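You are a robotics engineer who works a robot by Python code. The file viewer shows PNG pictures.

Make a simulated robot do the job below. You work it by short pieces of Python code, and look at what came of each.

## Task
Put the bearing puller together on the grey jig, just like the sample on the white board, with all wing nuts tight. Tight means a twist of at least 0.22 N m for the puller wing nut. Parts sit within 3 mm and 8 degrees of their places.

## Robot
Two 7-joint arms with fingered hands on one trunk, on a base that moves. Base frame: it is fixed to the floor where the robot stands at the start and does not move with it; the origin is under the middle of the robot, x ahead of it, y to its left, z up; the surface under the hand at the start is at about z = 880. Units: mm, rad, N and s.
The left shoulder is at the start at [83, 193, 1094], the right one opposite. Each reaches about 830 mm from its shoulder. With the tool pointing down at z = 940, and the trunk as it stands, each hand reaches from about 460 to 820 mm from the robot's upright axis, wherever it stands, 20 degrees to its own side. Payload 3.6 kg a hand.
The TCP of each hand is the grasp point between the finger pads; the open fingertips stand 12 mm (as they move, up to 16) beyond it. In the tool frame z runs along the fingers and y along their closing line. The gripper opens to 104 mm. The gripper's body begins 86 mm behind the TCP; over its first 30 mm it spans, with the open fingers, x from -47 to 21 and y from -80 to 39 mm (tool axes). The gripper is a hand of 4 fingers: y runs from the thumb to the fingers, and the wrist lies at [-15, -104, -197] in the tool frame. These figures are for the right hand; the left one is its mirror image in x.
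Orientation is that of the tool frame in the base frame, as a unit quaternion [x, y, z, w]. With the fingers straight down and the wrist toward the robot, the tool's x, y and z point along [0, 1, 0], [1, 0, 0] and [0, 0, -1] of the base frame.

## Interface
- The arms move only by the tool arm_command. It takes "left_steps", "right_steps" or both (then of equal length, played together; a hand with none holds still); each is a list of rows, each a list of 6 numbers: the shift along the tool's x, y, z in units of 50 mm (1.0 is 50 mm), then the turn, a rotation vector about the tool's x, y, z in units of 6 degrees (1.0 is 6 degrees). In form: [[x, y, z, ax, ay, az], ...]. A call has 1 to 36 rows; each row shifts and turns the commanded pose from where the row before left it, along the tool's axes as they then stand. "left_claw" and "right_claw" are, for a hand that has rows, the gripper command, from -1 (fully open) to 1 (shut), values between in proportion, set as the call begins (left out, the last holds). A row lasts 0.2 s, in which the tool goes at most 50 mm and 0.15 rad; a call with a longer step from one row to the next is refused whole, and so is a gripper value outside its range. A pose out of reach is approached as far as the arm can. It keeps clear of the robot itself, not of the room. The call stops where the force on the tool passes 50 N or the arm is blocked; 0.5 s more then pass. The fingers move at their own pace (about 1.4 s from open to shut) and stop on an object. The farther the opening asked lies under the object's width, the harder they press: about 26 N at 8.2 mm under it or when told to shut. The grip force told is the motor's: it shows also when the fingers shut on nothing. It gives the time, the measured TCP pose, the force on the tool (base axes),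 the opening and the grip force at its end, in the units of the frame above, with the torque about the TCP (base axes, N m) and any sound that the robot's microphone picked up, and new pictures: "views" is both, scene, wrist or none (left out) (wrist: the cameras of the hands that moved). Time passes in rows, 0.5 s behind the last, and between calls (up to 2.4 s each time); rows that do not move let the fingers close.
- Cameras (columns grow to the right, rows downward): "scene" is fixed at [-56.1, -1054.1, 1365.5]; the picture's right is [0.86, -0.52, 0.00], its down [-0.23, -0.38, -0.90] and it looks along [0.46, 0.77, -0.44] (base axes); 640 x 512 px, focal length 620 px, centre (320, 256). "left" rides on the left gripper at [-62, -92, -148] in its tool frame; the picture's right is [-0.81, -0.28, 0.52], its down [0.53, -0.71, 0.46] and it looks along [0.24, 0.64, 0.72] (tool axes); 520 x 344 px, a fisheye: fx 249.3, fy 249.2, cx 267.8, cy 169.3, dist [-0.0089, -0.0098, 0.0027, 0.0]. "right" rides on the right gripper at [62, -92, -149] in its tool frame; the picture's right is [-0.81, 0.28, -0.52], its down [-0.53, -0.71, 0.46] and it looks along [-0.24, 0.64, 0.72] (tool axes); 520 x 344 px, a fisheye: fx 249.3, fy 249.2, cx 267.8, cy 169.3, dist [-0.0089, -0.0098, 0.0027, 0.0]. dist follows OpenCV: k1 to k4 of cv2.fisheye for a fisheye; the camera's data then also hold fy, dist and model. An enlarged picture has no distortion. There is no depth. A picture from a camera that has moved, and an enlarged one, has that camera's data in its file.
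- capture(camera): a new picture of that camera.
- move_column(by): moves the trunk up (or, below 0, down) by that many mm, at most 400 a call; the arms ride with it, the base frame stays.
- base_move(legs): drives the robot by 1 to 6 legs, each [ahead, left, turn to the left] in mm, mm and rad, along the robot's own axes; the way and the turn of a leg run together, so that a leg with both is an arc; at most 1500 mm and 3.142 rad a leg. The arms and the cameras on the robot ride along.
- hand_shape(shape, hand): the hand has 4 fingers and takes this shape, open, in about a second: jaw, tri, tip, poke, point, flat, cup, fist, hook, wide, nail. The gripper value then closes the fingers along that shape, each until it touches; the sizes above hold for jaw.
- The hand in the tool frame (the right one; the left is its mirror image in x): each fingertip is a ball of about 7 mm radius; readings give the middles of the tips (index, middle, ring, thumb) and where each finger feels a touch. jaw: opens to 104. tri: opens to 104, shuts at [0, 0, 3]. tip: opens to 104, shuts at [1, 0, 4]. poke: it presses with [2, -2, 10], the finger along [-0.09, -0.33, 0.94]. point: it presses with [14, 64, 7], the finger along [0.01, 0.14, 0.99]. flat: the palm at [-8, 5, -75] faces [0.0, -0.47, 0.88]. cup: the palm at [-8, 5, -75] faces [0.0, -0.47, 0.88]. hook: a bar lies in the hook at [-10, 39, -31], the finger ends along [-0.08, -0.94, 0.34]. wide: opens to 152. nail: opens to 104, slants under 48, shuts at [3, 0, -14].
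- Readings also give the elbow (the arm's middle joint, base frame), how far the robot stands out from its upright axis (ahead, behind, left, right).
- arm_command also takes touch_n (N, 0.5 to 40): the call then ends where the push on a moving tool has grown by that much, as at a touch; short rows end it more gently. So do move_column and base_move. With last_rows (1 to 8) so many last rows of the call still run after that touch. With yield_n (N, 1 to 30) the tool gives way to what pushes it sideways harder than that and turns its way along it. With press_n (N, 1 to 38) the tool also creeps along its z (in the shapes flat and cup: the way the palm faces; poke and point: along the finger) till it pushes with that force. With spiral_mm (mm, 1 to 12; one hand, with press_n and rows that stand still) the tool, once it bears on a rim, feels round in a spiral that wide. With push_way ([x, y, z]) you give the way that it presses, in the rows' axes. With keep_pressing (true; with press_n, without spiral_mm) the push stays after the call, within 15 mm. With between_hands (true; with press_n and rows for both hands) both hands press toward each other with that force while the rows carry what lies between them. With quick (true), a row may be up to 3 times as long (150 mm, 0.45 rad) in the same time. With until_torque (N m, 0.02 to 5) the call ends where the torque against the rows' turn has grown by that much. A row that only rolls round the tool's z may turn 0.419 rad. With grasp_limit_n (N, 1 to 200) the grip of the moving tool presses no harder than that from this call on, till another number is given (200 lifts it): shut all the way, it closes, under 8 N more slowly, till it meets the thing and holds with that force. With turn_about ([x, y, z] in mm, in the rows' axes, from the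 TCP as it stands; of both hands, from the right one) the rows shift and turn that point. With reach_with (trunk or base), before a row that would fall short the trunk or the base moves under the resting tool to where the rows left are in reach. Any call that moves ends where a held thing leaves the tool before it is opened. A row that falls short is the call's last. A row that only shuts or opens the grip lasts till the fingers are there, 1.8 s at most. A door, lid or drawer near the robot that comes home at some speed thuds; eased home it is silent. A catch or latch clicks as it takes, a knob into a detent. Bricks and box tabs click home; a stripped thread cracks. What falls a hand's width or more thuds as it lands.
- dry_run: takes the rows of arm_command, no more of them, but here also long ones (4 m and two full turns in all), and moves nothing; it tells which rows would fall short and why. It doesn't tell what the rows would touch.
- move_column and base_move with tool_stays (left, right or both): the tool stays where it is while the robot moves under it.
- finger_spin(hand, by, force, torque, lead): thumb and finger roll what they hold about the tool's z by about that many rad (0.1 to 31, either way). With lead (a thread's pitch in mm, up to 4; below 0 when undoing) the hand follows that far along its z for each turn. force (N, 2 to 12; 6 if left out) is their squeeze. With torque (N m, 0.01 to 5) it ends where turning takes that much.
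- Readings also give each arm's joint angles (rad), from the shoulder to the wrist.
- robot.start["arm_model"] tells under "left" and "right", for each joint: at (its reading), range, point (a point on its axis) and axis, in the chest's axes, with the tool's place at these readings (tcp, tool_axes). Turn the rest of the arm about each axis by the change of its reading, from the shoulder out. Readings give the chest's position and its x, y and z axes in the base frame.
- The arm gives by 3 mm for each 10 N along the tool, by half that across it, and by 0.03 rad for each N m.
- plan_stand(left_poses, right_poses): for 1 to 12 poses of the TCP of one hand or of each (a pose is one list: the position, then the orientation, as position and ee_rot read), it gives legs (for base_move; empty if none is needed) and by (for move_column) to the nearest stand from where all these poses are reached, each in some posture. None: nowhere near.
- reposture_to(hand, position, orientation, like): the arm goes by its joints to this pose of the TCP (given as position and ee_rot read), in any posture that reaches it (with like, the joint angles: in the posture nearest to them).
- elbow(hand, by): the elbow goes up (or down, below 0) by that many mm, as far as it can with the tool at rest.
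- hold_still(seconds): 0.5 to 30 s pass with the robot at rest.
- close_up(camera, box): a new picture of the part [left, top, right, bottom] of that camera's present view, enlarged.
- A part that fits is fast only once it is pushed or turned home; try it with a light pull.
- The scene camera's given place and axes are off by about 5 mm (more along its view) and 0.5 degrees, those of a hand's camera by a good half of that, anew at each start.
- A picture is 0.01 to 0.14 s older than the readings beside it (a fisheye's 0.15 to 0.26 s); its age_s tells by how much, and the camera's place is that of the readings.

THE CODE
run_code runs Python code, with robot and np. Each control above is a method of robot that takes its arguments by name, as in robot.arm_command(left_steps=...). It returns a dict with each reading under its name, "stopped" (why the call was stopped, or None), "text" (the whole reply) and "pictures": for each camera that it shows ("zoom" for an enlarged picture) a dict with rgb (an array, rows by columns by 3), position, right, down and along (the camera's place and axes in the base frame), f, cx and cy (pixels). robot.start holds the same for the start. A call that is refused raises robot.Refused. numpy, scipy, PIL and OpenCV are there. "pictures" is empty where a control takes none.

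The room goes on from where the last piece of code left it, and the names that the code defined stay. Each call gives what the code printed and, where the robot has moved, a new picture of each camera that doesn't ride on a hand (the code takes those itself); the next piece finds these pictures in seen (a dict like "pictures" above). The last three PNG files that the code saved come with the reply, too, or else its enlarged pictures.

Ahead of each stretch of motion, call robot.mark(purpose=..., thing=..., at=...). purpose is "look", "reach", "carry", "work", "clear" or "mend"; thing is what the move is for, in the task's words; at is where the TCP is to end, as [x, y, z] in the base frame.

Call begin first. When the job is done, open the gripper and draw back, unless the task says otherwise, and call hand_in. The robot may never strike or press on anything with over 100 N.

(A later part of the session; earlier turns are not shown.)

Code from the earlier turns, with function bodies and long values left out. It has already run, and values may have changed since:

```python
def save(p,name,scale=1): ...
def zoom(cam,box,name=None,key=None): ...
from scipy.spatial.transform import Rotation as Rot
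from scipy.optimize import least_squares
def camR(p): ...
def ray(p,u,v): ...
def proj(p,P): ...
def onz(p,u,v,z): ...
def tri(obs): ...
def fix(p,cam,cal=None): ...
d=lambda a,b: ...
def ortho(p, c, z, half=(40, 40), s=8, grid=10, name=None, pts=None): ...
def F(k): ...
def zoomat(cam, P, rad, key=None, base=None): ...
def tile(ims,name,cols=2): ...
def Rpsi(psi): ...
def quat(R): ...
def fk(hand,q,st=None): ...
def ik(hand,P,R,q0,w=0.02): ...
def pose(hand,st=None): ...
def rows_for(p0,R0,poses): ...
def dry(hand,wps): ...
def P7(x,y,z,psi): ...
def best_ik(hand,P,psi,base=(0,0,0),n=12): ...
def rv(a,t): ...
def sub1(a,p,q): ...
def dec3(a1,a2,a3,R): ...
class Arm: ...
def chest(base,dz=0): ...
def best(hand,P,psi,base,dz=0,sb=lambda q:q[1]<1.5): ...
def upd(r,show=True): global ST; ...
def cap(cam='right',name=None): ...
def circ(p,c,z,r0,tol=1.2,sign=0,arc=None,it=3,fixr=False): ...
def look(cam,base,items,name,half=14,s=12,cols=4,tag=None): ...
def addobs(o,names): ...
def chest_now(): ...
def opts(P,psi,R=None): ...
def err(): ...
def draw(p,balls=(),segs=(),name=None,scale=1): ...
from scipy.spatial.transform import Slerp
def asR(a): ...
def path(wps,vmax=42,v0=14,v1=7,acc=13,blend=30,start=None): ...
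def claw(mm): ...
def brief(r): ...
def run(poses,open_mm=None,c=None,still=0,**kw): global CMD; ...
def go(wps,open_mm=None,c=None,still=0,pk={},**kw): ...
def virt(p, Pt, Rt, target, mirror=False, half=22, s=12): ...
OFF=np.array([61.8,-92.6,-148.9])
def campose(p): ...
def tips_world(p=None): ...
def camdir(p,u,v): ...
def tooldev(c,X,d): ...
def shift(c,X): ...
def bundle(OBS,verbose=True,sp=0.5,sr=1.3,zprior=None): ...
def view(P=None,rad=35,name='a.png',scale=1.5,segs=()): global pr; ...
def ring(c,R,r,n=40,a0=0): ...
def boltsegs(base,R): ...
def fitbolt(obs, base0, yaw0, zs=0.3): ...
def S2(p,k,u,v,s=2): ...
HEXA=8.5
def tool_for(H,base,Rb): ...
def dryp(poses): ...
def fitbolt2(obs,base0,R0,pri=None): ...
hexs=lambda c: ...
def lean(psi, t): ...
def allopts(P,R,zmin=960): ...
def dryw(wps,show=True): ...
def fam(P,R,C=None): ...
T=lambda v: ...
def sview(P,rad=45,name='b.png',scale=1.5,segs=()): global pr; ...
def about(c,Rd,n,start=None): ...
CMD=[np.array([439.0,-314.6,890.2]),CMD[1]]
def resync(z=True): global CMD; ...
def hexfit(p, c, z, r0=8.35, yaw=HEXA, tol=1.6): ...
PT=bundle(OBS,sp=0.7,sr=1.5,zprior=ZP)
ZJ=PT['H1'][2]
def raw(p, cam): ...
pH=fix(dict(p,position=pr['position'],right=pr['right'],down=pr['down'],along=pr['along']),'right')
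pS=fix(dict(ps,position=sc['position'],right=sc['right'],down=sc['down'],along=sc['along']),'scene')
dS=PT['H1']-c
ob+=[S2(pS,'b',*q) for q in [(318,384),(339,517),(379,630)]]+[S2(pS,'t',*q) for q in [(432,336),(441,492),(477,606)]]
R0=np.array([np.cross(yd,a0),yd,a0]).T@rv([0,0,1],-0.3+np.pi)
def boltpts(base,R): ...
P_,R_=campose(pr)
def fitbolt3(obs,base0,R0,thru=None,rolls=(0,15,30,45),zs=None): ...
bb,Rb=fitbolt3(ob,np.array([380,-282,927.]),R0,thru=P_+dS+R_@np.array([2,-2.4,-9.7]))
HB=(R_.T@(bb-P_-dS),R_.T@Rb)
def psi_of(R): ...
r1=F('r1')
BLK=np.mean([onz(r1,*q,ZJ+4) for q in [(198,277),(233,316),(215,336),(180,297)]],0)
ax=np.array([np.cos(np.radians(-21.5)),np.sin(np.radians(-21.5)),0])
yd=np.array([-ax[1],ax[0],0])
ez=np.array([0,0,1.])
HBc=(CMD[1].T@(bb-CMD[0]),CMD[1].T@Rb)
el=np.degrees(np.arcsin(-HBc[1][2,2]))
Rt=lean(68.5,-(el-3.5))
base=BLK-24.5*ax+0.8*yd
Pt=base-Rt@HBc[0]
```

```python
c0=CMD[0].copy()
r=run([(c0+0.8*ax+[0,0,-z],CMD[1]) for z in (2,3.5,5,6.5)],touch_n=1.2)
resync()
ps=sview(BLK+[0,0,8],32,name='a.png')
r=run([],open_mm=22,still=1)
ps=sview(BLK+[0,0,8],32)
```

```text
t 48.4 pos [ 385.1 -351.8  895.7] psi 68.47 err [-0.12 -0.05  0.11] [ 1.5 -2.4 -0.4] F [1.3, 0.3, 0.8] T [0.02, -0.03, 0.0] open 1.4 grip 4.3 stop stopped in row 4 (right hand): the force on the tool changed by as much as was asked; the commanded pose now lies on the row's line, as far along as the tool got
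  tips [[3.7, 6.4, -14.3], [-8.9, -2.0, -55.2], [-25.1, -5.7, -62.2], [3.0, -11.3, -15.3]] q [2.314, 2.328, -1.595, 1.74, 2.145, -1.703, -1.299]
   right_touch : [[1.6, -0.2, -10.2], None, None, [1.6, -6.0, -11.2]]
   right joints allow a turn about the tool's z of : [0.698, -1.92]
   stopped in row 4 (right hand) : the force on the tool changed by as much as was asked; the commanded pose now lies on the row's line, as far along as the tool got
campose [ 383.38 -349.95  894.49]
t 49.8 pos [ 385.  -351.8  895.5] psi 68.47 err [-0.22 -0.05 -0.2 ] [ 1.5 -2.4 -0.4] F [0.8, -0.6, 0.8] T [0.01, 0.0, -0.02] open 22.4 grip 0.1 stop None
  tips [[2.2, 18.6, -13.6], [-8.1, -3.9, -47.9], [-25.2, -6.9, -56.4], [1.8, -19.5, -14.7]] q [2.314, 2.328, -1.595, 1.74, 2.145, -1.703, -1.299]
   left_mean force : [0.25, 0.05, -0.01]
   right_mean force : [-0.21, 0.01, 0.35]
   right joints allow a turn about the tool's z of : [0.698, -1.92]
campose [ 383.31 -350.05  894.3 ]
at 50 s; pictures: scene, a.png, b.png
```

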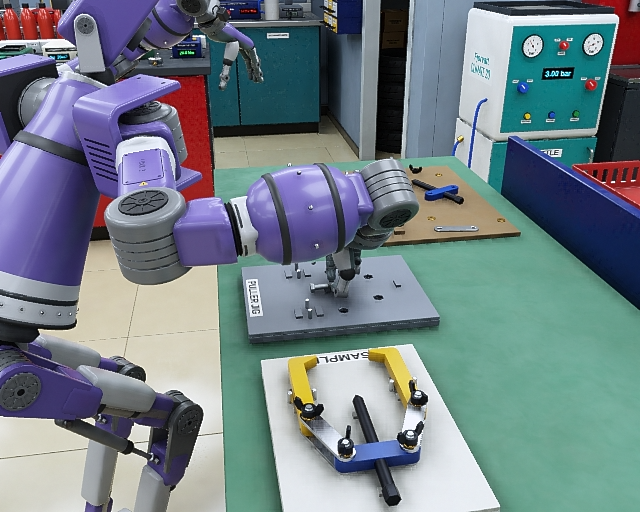

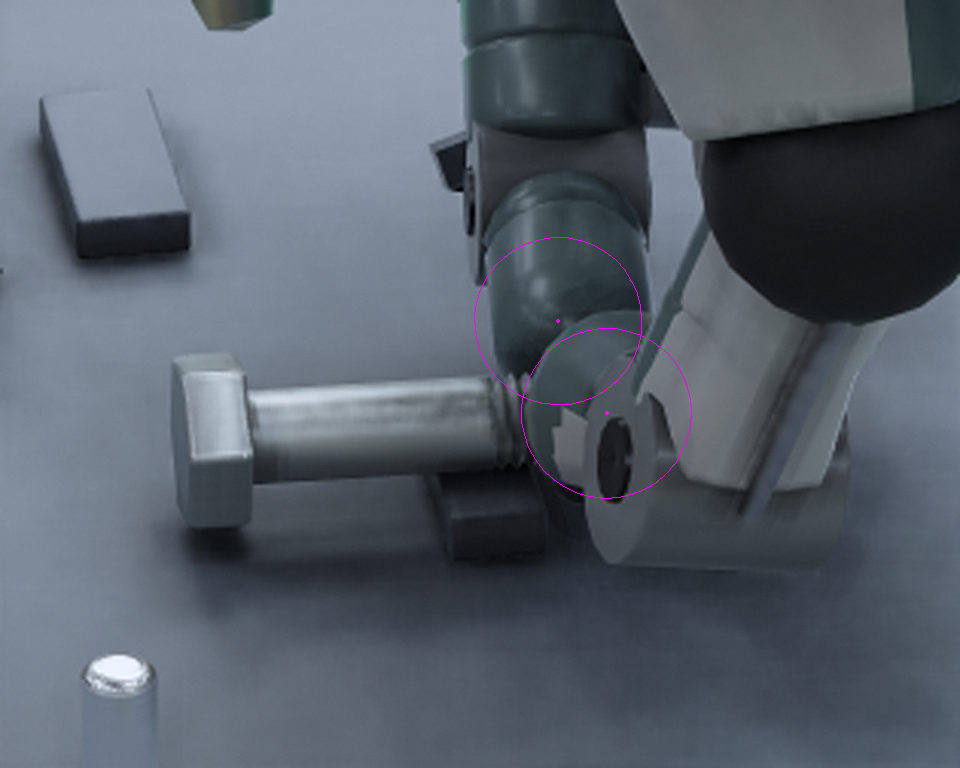

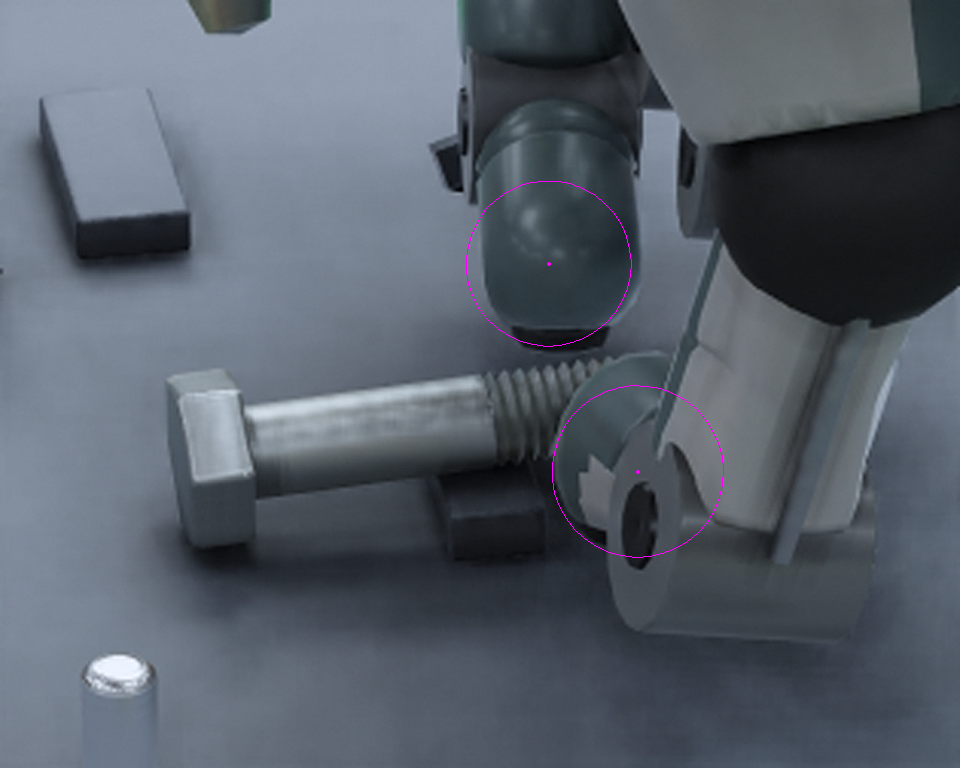

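```python
G2=BLK+9.5*ax; G2[2]=ZJ+8.8; Rp=lean(68.5,-41)
Pg=G2-Rp@np.array([1.5,-2,4.0]); print(Pg)
robot.mark(purpose='mend',thing='bolt',at=Pg.tolist())
r=go([(CMD[0]+[0,0,14],lean(68.5,-16)),(Pg+[0,0,18],Rp)],pk=dict(vmax=36))
r=upd(robot.hand_shape(shape='tip',hand='right'),False); brief(r)
ps=sview(BLK+[0,0,4],26,scale=2)
```

```text
[ 385.87 -352.99  908.44]
t 51.5 pos [ 387.7 -352.6  926.4] psi 68.63 err [ 1.83  0.39 -0.04] [ 3.  -7.7  2.2] F [0.1, -1.1, -0.4] T [0.03, -0.01, 0.0] open 22.4 grip 0.1 stop None
  tips [[3.7, 19.4, -14.5], [-8.8, -3.7, -47.8], [-25.2, -6.9, -56.4], [1.8, -19.5, -14.7]] q [1.997, 2.002, -1.597, 1.344, 2.429, -1.977, -1.162]
   right joints allow a turn about the tool's z of : [4.712, -0.175]
t 52.4 pos [ 387.7 -352.8  926.4] psi 68.67 err [ 1.83  0.19 -0.04] [ 1.1 -7.3  2.9] F [-0.2, -1.1, -0.9] T [-0.01, 0.02, 0.01] open 92.2 grip 0.1 stop None
  tips [[-0.3, 56.7, 3.7], [-8.8, -3.7, -47.8], [-25.2, -6.9, -56.4], [1.8, -56.7, 2.3]] q [1.997, 2.004, -1.597, 1.344, 2.428, -1.976, -1.164]
campose [ 386.25 -352.94  925.19]
at 53 s; pictures: scene, b.png
```

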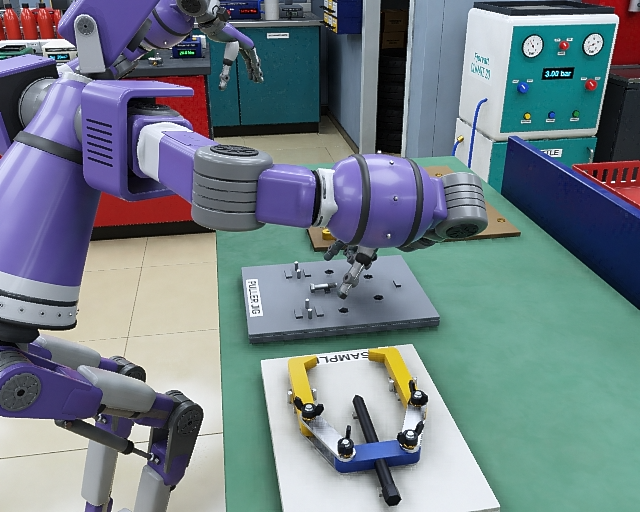

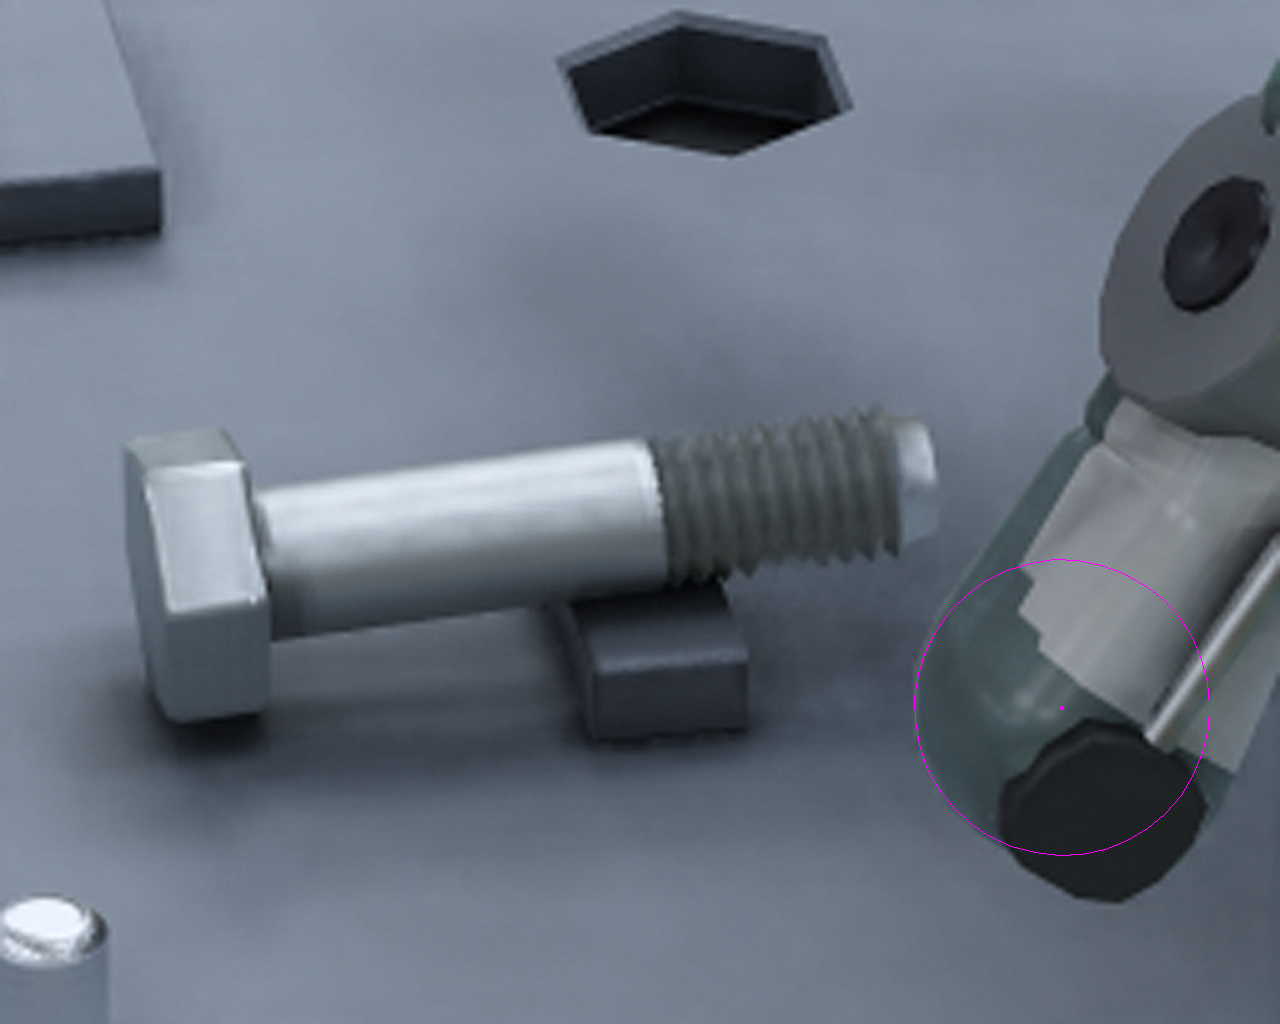

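```python
ob=[S2(ps,'b',*q) for q in [(126,440),(146,473),(167,612),(174,722)]]+[S2(ps,'t',*q) for q in [(224,427),(246,463),(268,598),(265,710)]]+[S2(ps,'tip',929,476)]
def res(x):
    R=rv(ez,x[3])@rv([0,1,0],np.pi/2-x[4])@rv(ez,x[5]); t,b_,tip=boltpts(x[:3],R); out=[]
    for p_,k,u,v in ob:
        C_={'t':t,'b':b_,'tip':tip[None]}[k]; e=proj(p_,C_)-[u,v]; e=e[np.linalg.norm(e,axis=1).argmin()]; out+=list(e*900/p_['f']/0.25)
    return out+[(b_[:,2].min()-ZJ+0.15)/0.15,((x[:3]+28*R[:,2])[2]-ZJ-8.2)/0.3]
s=min([least_squares(res,[349,-341,904.5,np.radians(-21.5),0.05,ro]) for ro in (0,0.3,0.6,0.9)],key=lambda s:s.cost); x=s.x
bb=x[:3]; Rb=rv(ez,x[3])@rv([0,1,0],np.pi/2-x[4])@rv(ez,x[5]); print(bb,np.degrees(x[3:]),Rb[:,0],s.cost)
draw(ps,segs=boltsegs(bb,Rb),name='a.png',scale=1.5)
G2=bb+33.5*Rb[:,2]; print(G2,(G2-BLK)@ax,(G2-BLK)@yd)
```

```text
[ 349.26 -340.96  904.7 ] [-20.7    2.56  13.77] [ 0.12  0.21 -0.97] 3.6174954539705517
[ 380.57 -352.79  906.19] 8.241921126578289 0.2455305647008849
at 53 s; pictures: a.png
```

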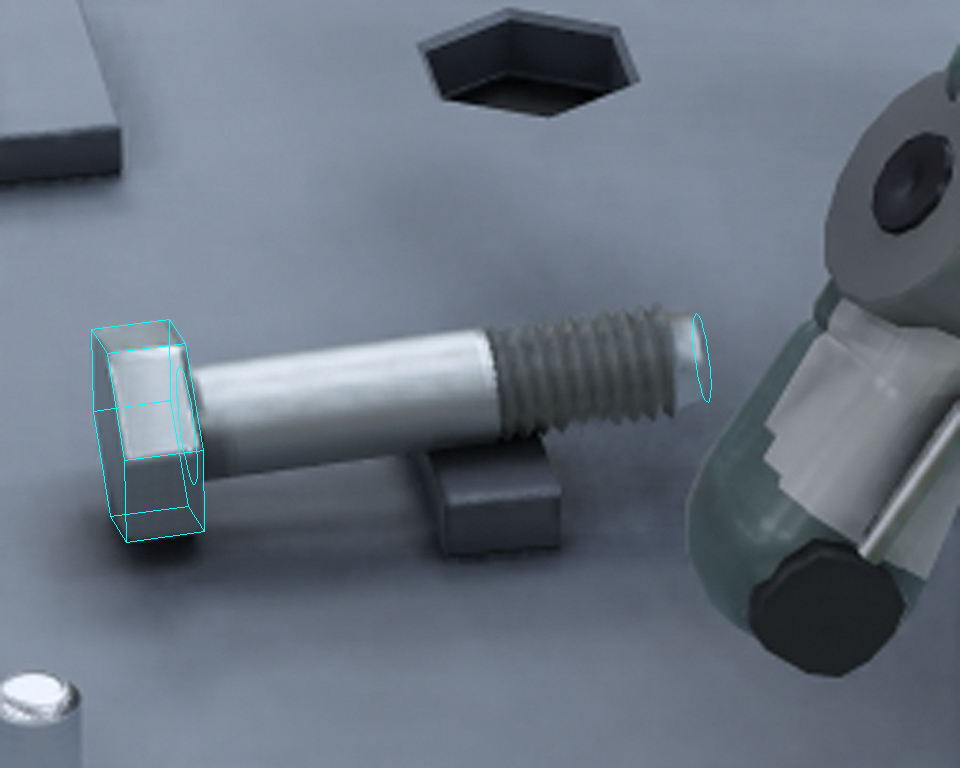

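```python
Rp=lean(69.3,-41); Pg=G2-Rp@np.array([1.5,-2,4.0]); Pg[2]=909.3; print(Pg)
r=run([(CMD[0]+(Pg+[0,0,4]-CMD[0])*f,Rp) for f in (0.1,0.2,0.35,0.6,0.85,1)],open_mm=24)
r=run([(Pg+[0,0,z],Rp) for z in (2,0.5,-1,-2.5)],touch_n=2); resync()
ps=sview(BLK+[0,0,4],26,scale=1.5)
```

```text
[ 384.79 -352.25  909.3 ]
t 56.3 pos [ 383.9 -351.1  913.2] psi 69.07 err [-0.89  1.15 -0.1 ] [-0.1 -5.2 -4. ] F [0.5, -0.7, 0.0] T [-0.02, 0.0, -0.02] open 26.5 grip 2.1 stop None
  tips [[-0.1, 17.5, 4.4], [-9.1, -4.0, -48.3], [-25.2, -6.9, -56.4], [0.0, -20.2, 2.3]] q [1.997, 2.0, -1.639, 1.353, 2.423, -1.944, -1.197]
   right joints allow a turn about the tool's z of : [4.712, -0.175]
t 57.5 pos [ 385.1 -352.1  910.8] psi 69.07 err [0.31 0.15 4.  ] [-0.1 -5.2 -4. ] F [-0.7, 1.0, 0.8] T [0.02, -0.01, 0.04] open 26.1 grip 0.1 stop stopped in row 4 (right hand): the force on the tool changed by as much as was asked; the commanded pose now lies on the row's line, as far along as the tool got
  tips [[-0.6, 18.8, 3.2], [-9.3, -4.1, -47.1], [-24.5, -7.0, -55.1], [-0.7, -19.9, 2.3]] q [1.995, 1.998, -1.651, 1.349, 2.423, -1.939, -1.208]
   right joints allow a turn about the tool's z of : [4.712, -0.175]
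   stopped in row 4 (right hand) : the force on the tool changed by as much as was asked; the commanded pose now lies on the row's line, as far along as the tool got
campose [ 383.71 -351.82  910.89]
at 58 s; pictures: scene, b.png
```

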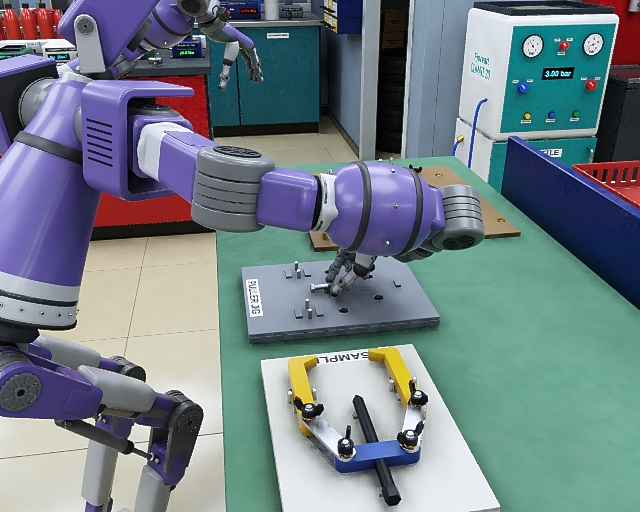

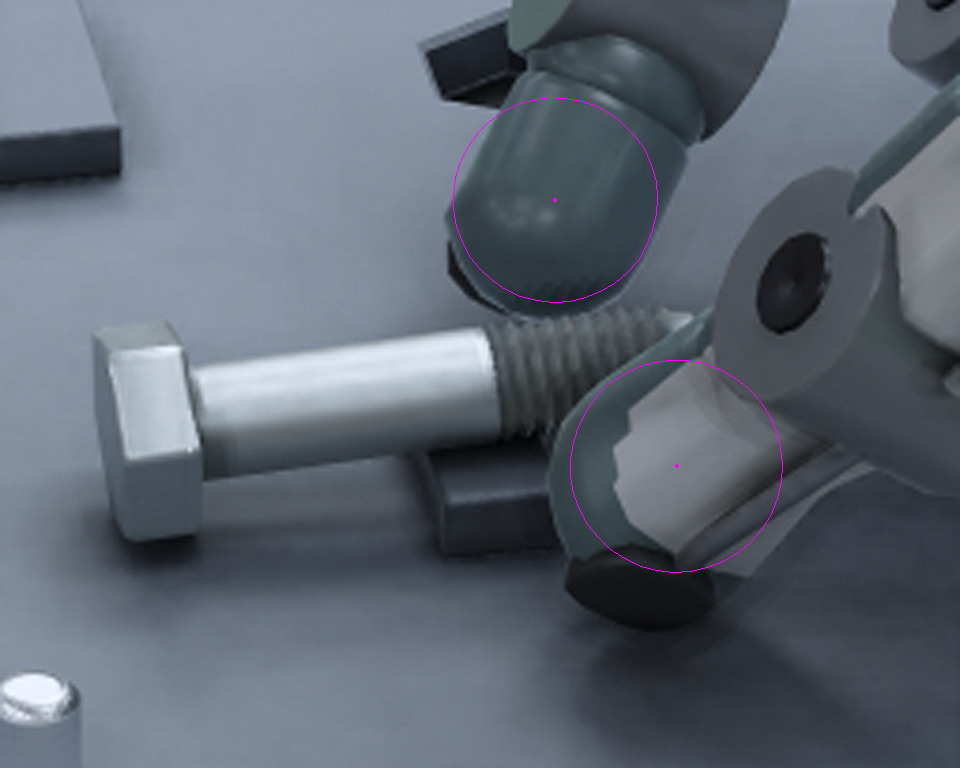

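```python
r=run([(CMD[0]+0.8*ax+[0,0,-0.8],CMD[1])],c=1,still=1,grasp_limit_n=3,press_n=3,push_way=(CMD[1].T@[0,0,-1]).tolist()); resync()
ps=sview(BLK+[0,0,4],26,scale=1.5)
def touchw():
    P_,R_=pose('right'); return [None if t is None else P_+R_@np.array(t) for t in r.get('right_touch',[])]
print([None if t is None else Rb.T@(t-bb) for t in touchw()])
```

```text
t 58.4 pos [ 385.1 -352.3  910.3] psi 69.07 err [-0.43  0.24  0.3 ] [-0.1 -5.2 -4. ] F [-0.8, -0.4, 1.8] T [-0.06, 0.04, 0.02] open 13.3 grip 0.1 stop None
  tips [[1.5, 13.5, 4.2], [-9.3, -4.1, -47.1], [-24.5, -7.0, -55.1], [1.0, -12.5, 2.6]] q [1.995, 1.998, -1.653, 1.349, 2.421, -1.937, -1.21]
   right_touch : [None, None, None, [-4.2, -15.0, 10.9]]
   right joints allow a turn about the tool's z of : [4.712, -0.175]
campose [ 383.73 -351.96  910.3 ]
[None, None, None, array([  3.64, -14.18,  33.27])]
at 59 s; pictures: scene, b.png
```

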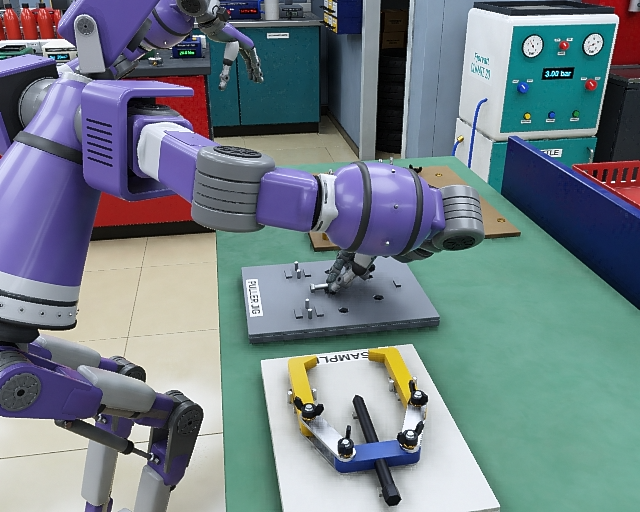

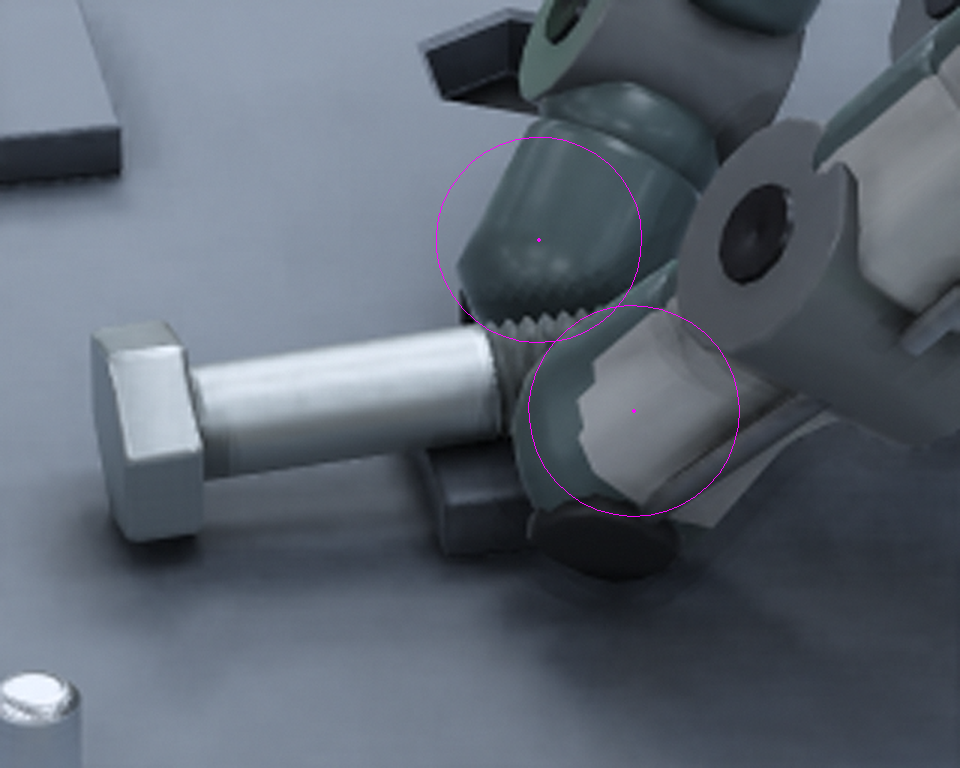

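```python
r=run([],c=1,still=1,press_n=3,push_way=(CMD[1].T@[0,0,-1]).tolist()); resync()
ps=sview(BLK+[0,0,4],26,scale=1.5)
print([None if t is None else np.array([(t-bb)@ax,(t-bb)@yd,t[2]-ZJ]) for t in touchw()])
```

```text
t 59.3 pos [ 385.1 -352.6  909.6] psi 69.07 err [-0.43 -0.06 -0.7 ] [-0.1 -5.2 -4. ] F [0.4, -1.0, 2.7] T [0.02, 0.05, 0.01] open 0.8 grip 3.0 stop None
  tips [[0.5, 7.8, 4.9], [-8.9, -3.7, -50.5], [-24.9, -6.5, -57.5], [1.2, -10.2, 3.2]] q [1.995, 1.995, -1.651, 1.346, 2.423, -1.939, -1.208]
   right_touch : [[1.5, 3.6, 6.0], None, None, [0.3, -7.3, 6.1]]
   right joints allow a turn about the tool's z of : [4.712, -0.175]
campose [ 384.64 -350.8   909.61]
[array([32.53,  5.86,  8.43]), None, None, array([33.48, -5.03,  7.56])]
at 59 s; pictures: scene, b.png
```

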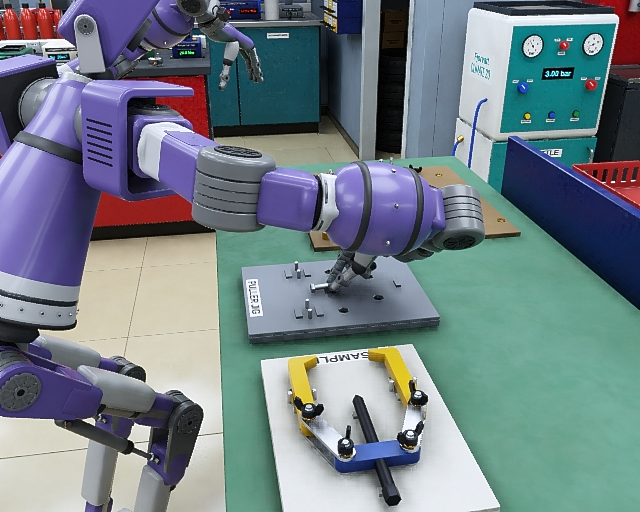

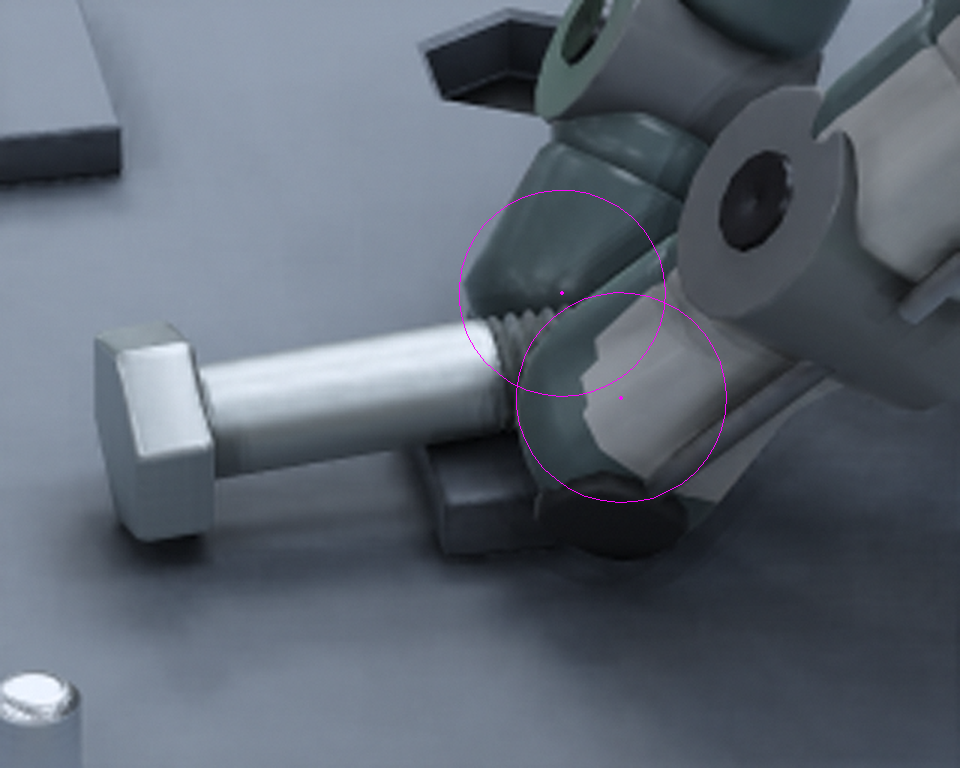

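```python
r=run([(CMD[0]+[0,0,z],CMD[1]) for z in (4,9,13)])
ps=sview(BLK+[0,0,12],30,scale=2)
```

```text
t 60.4 pos [ 384.3 -353.   922.1] psi 69.13 err [-1.23 -0.46 -0.5 ] [ 2.1 -7.5 -3. ] F [0.2, -0.6, 0.1] T [0.04, -0.01, -0.04] open 1.6 grip 2.8 stop None
  tips [[1.2, 7.8, 4.2], [-9.1, -4.3, -53.9], [-25.9, -6.1, -60.6], [-0.3, -9.7, 3.7]] q [1.99, 2.004, -1.607, 1.353, 2.428, -1.963, -1.18]
   right_touch : [[0.6, 3.8, 4.2], None, None, [1.2, -4.2, 4.4]]
   right joints allow a turn about the tool's z of : [4.712, -0.175]
campose [ 384.54 -352.52  921.7 ]
at 60 s; pictures: scene, b.png
```

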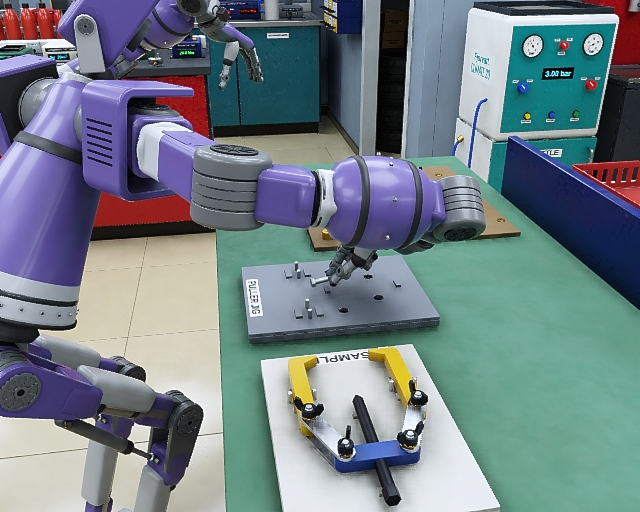

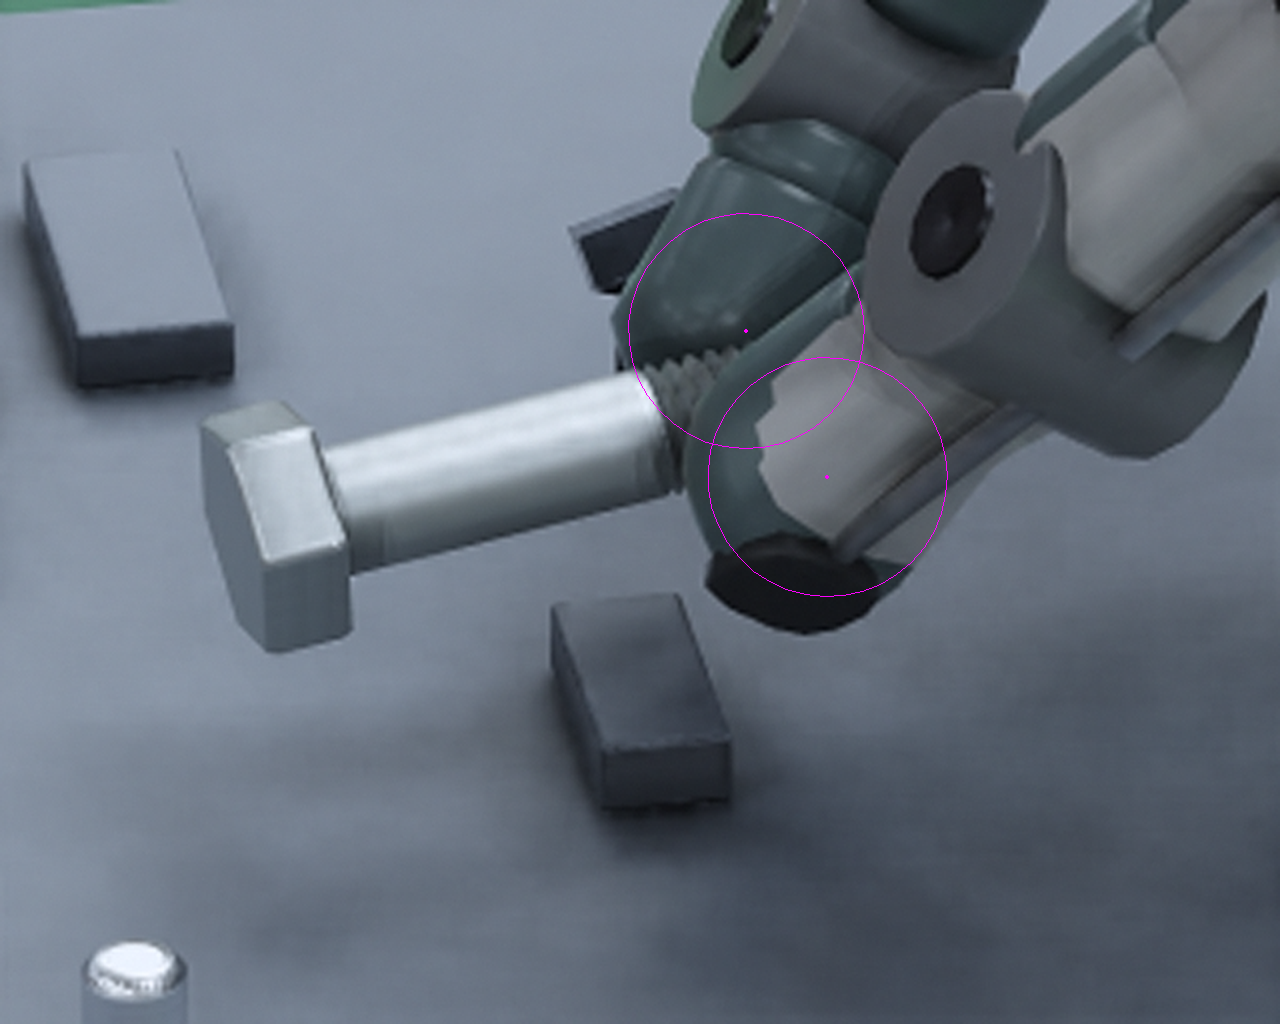

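```python
ob=[S2(ps,'b',*q) for q in [(201,423),(228,447),(263,563),(268,653),(205,505)]]+[S2(ps,'t',*q) for q in [(281,400),(313,425),(346,542),(351,631)]]
gp=CMD[0]+CMD[1]@np.array([0.9,-0.2,4.3])+[-0.6,0,-0.5]
bb,Rb=fitbolt3(ob,gp-33*ax-[0,0,5],rv(yd,-0.15)@Rb,thru=gp,rolls=(-10,0,10))
draw(ps,segs=boltsegs(bb,Rb)+[ring(bb+26*Rb[:,2],Rb,4)],name='a.png',scale=1.5)
HB=(CMD[1].T@(bb-CMD[0]-[-0.6,0,-0.5]),CMD[1].T@Rb); print(HB,(gp-bb)@Rb[:,2])
for hn in ['H1','H2','H3','H4']:
    for k in range(6):
        Pt,Rt=tool_for(HB,PT[hn]+[0,0,-5],rv([0,0,1],np.radians(HEXA+60*k)))
        if not 40<psi_of(Rt)<170: continue
        a,b_=fam(Pt,Rt)
        print(hn,k,'psi %.0f'%psi_of(Rt),Rt[2],'A %.2f'%a[0],a[1],a[2].round(),dryw([(CMD[0]+[0,0,25],lean((69+psi_of(Rt))/2,0)),(Pt+[0,0,20],Rt),(Pt,Rt)],False))
```

```text
base [ 349.04 -343.11  914.97] axis [ 0.96 -0.25  0.12] vertex [ 0.18  0.22 -0.96] rms 0.14
(array([23.18, -3.87, 29.59]), array([[-0.7 ,  0.27, -0.67],
       [ 0.26,  0.96,  0.1 ],
       [ 0.67, -0.1 , -0.74]])) 33.90153337729412
H1 0 psi 83 [-0.67  0.1  -0.74] A 0.05 [ 0.52  2.52 -1.77  2.15 -2.21 -1.38  2.47] [ 290. -261. 1327.] False
H1 1 psi 143 [-0.67  0.1  -0.74] A 0.12 [ 1.94  2.19 -1.57  1.63  2.6  -1.86 -2.88] [ 160. -379. 1123.] True
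H2 0 psi 83 [-0.67  0.1  -0.74] A 0.12 [ 0.58  2.44 -1.67  1.92 -2.22 -1.36  2.68] [ 285. -283. 1310.] True
H2 1 psi 143 [-0.67  0.1  -0.74] A 0.01 [ 1.85  2.   -1.52  1.28  2.6  -1.98 -2.99] [ 221. -383. 1122.] True
H3 0 psi 83 [-0.67  0.1  -0.74] A 0.25 [ 0.56  2.31 -1.81  1.67 -2.22 -1.56  2.69] [ 293. -307. 1281.] True
H3 1 psi 143 [-0.67  0.1  -0.74] A -0.05 [ 1.12  1.96 -1.42  0.96  2.9  -2.05  2.79] [ 274. -368. 1170.] False
H4 0 psi 83 [-0.67  0.1  -0.74] A 0.28 [ 0.57  2.28 -2.01  1.68 -2.24 -1.69  2.53] [ 288. -314. 1274.] False
H4 1 psi 143 [-0.67  0.1  -0.74] A -0.01 [ 1.32  2.1  -1.63  1.12  2.81 -2.02  2.72] [ 224. -370. 1187.] False
at 60 s; pictures: scene, a.png
```

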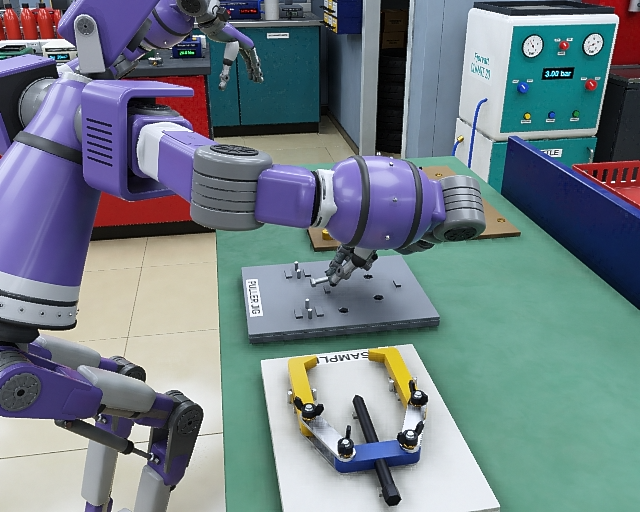

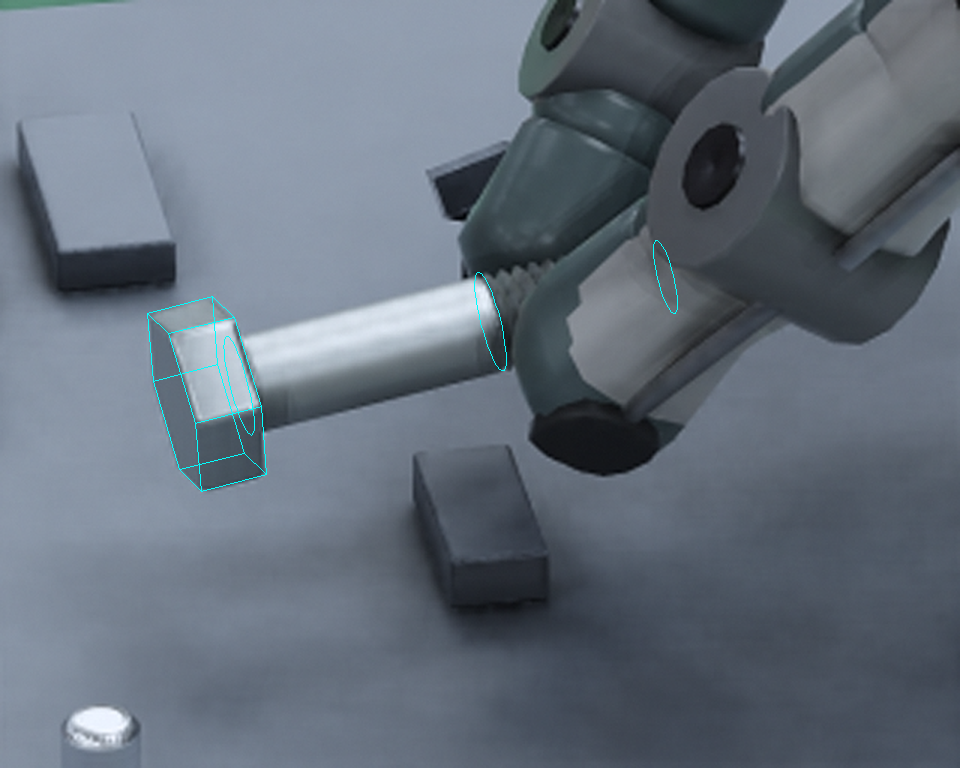

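```python
h=PT['H2']; Pt,Rt=tool_for(HB,h+[0,0,6],rv([0,0,1],np.radians(HEXA)))
Rm=Slerp([0,1],Rot.from_matrix([CMD[1],Rt]))(0.55).as_matrix()
pp=path([(0.45*CMD[0]+0.55*Pt+[0,0,22],Rm),(Pt+[0,0,6],Rt),(Pt,Rt)],vmax=40,v1=5)
if dryp(pp+[(Pt-[0,0,12],Rt)]):
    robot.mark(purpose='mend',thing='bolt',at=(Pt-[0,0,11]).tolist())
    r=run(pp,still=2)
    bw=(CMD[0]+Rt@HB[0],Rt@HB[1])
    ps=sview(h+[0,0,15],26,scale=2,segs=boltsegs(*bw)+hexs(h))
    p=view(P=h+[0,0,12],rad=22,scale=2,segs=boltsegs(*bw)+hexs(h))
```

```text
dry: 15 right hand would fall short: row 15 (row 15: joint 1, 2 at its end (1 is at the shoulder); short by 4.0 mm and 0.0 rad; another posture of the arm reaches the last pose; with reach_with the robot looks for a place from which the rows are in reach)
at 60 s; pictures: scene
```

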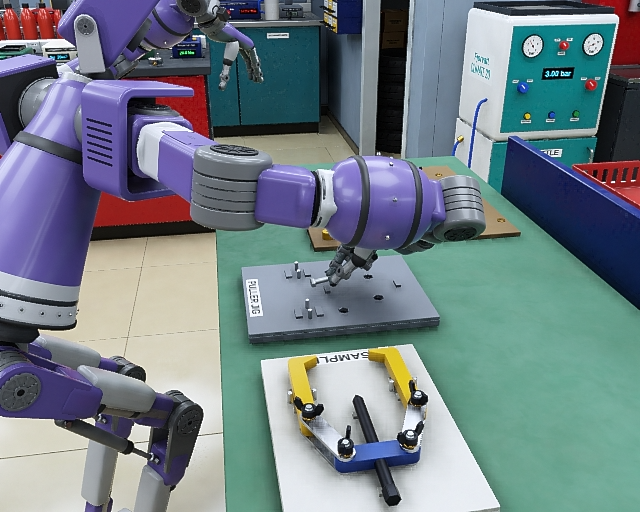

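```python
def plan_erect(hn,k):
    h=PT[hn]; Pt,Rt=tool_for(HB,h+[0,0,6],rv([0,0,1],np.radians(HEXA+60*k)))
    Rm=Slerp([0,1],Rot.from_matrix([CMD[1],Rt]))(0.55).as_matrix()
    return path([(0.45*CMD[0]+0.55*Pt+[0,0,22],Rm),(Pt+[0,0,6],Rt),(Pt,Rt)],vmax=40,v1=5),Pt,Rt
for hn,k in [('H3',0),('H1',1)]:
    pp,Pt,Rt=plan_erect(hn,k); print(hn)
    for dR in [np.eye(3),rv(ez,0.12),rv(ez,-0.12),rv(Rt[:,1],0.08),rv(Rt[:,1],-0.08)]:
        dryp(pp+[(Pt-[0,0,3],dR@Rt),(Pt-[0,0,13],dR@Rt)])
```

```text
H3
dry: 16 every row is in reach
dry: 16 every row is in reach
dry: 16 every row is in reach
dry: 16 every row is in reach
dry: 16 every row is in reach
H1
dry: 19 every row is in reach
dry: 19 every row is in reach
dry: 19 every row is in reach
dry: 19 every row is in reach
dry: 19 every row is in reach
at 60 s; pictures: scene
```

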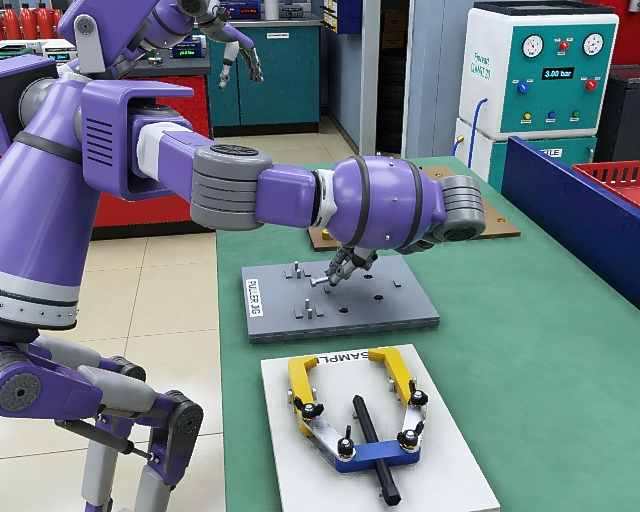

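```python
pp,Pt,Rt=plan_erect('H3',0); h=PT['H3']
robot.mark(purpose='mend',thing='bolt',at=(Pt-[0,0,11]).tolist())
r=run(pp,still=2)
bw=(CMD[0]+Rt@HB[0],Rt@HB[1])
ps=sview(h+[0,0,15],26,scale=2,segs=boltsegs(*bw)+hexs(h))
p=view(P=h+[0,0,12],rad=22,scale=2,segs=boltsegs(*bw)+hexs(h))
```

```text
t 63.8 pos [ 424.6 -405.7  941. ] psi 83.08 err [-1.17  0.46 -0.27] [-0.5 -2.1 -0.3] F [0.0, 0.9, -0.5] T [0.01, 0.02, 0.01] open 1.6 grip 2.8 stop None
  tips [[1.2, 7.8, 4.2], [-9.1, -4.3, -53.9], [-25.9, -6.1, -60.6], [1.6, -10.0, 3.6]] q [2.578, 2.531, -1.484, 1.676, 2.218, -1.58, -2.054]
   left_mean force : [0.01, 0.3, -0.09]
   right_mean force : [0.19, 0.31, 0.72]
   right_touch : [[0.5, 4.6, 4.2], None, None, [1.9, -3.2, 4.2]]
   right joints allow a turn about the tool's z of : [0.175, -1.396]
campose [ 424.81 -406.05  939.87]
at 64 s; pictures: scene, b.png, a.png
```

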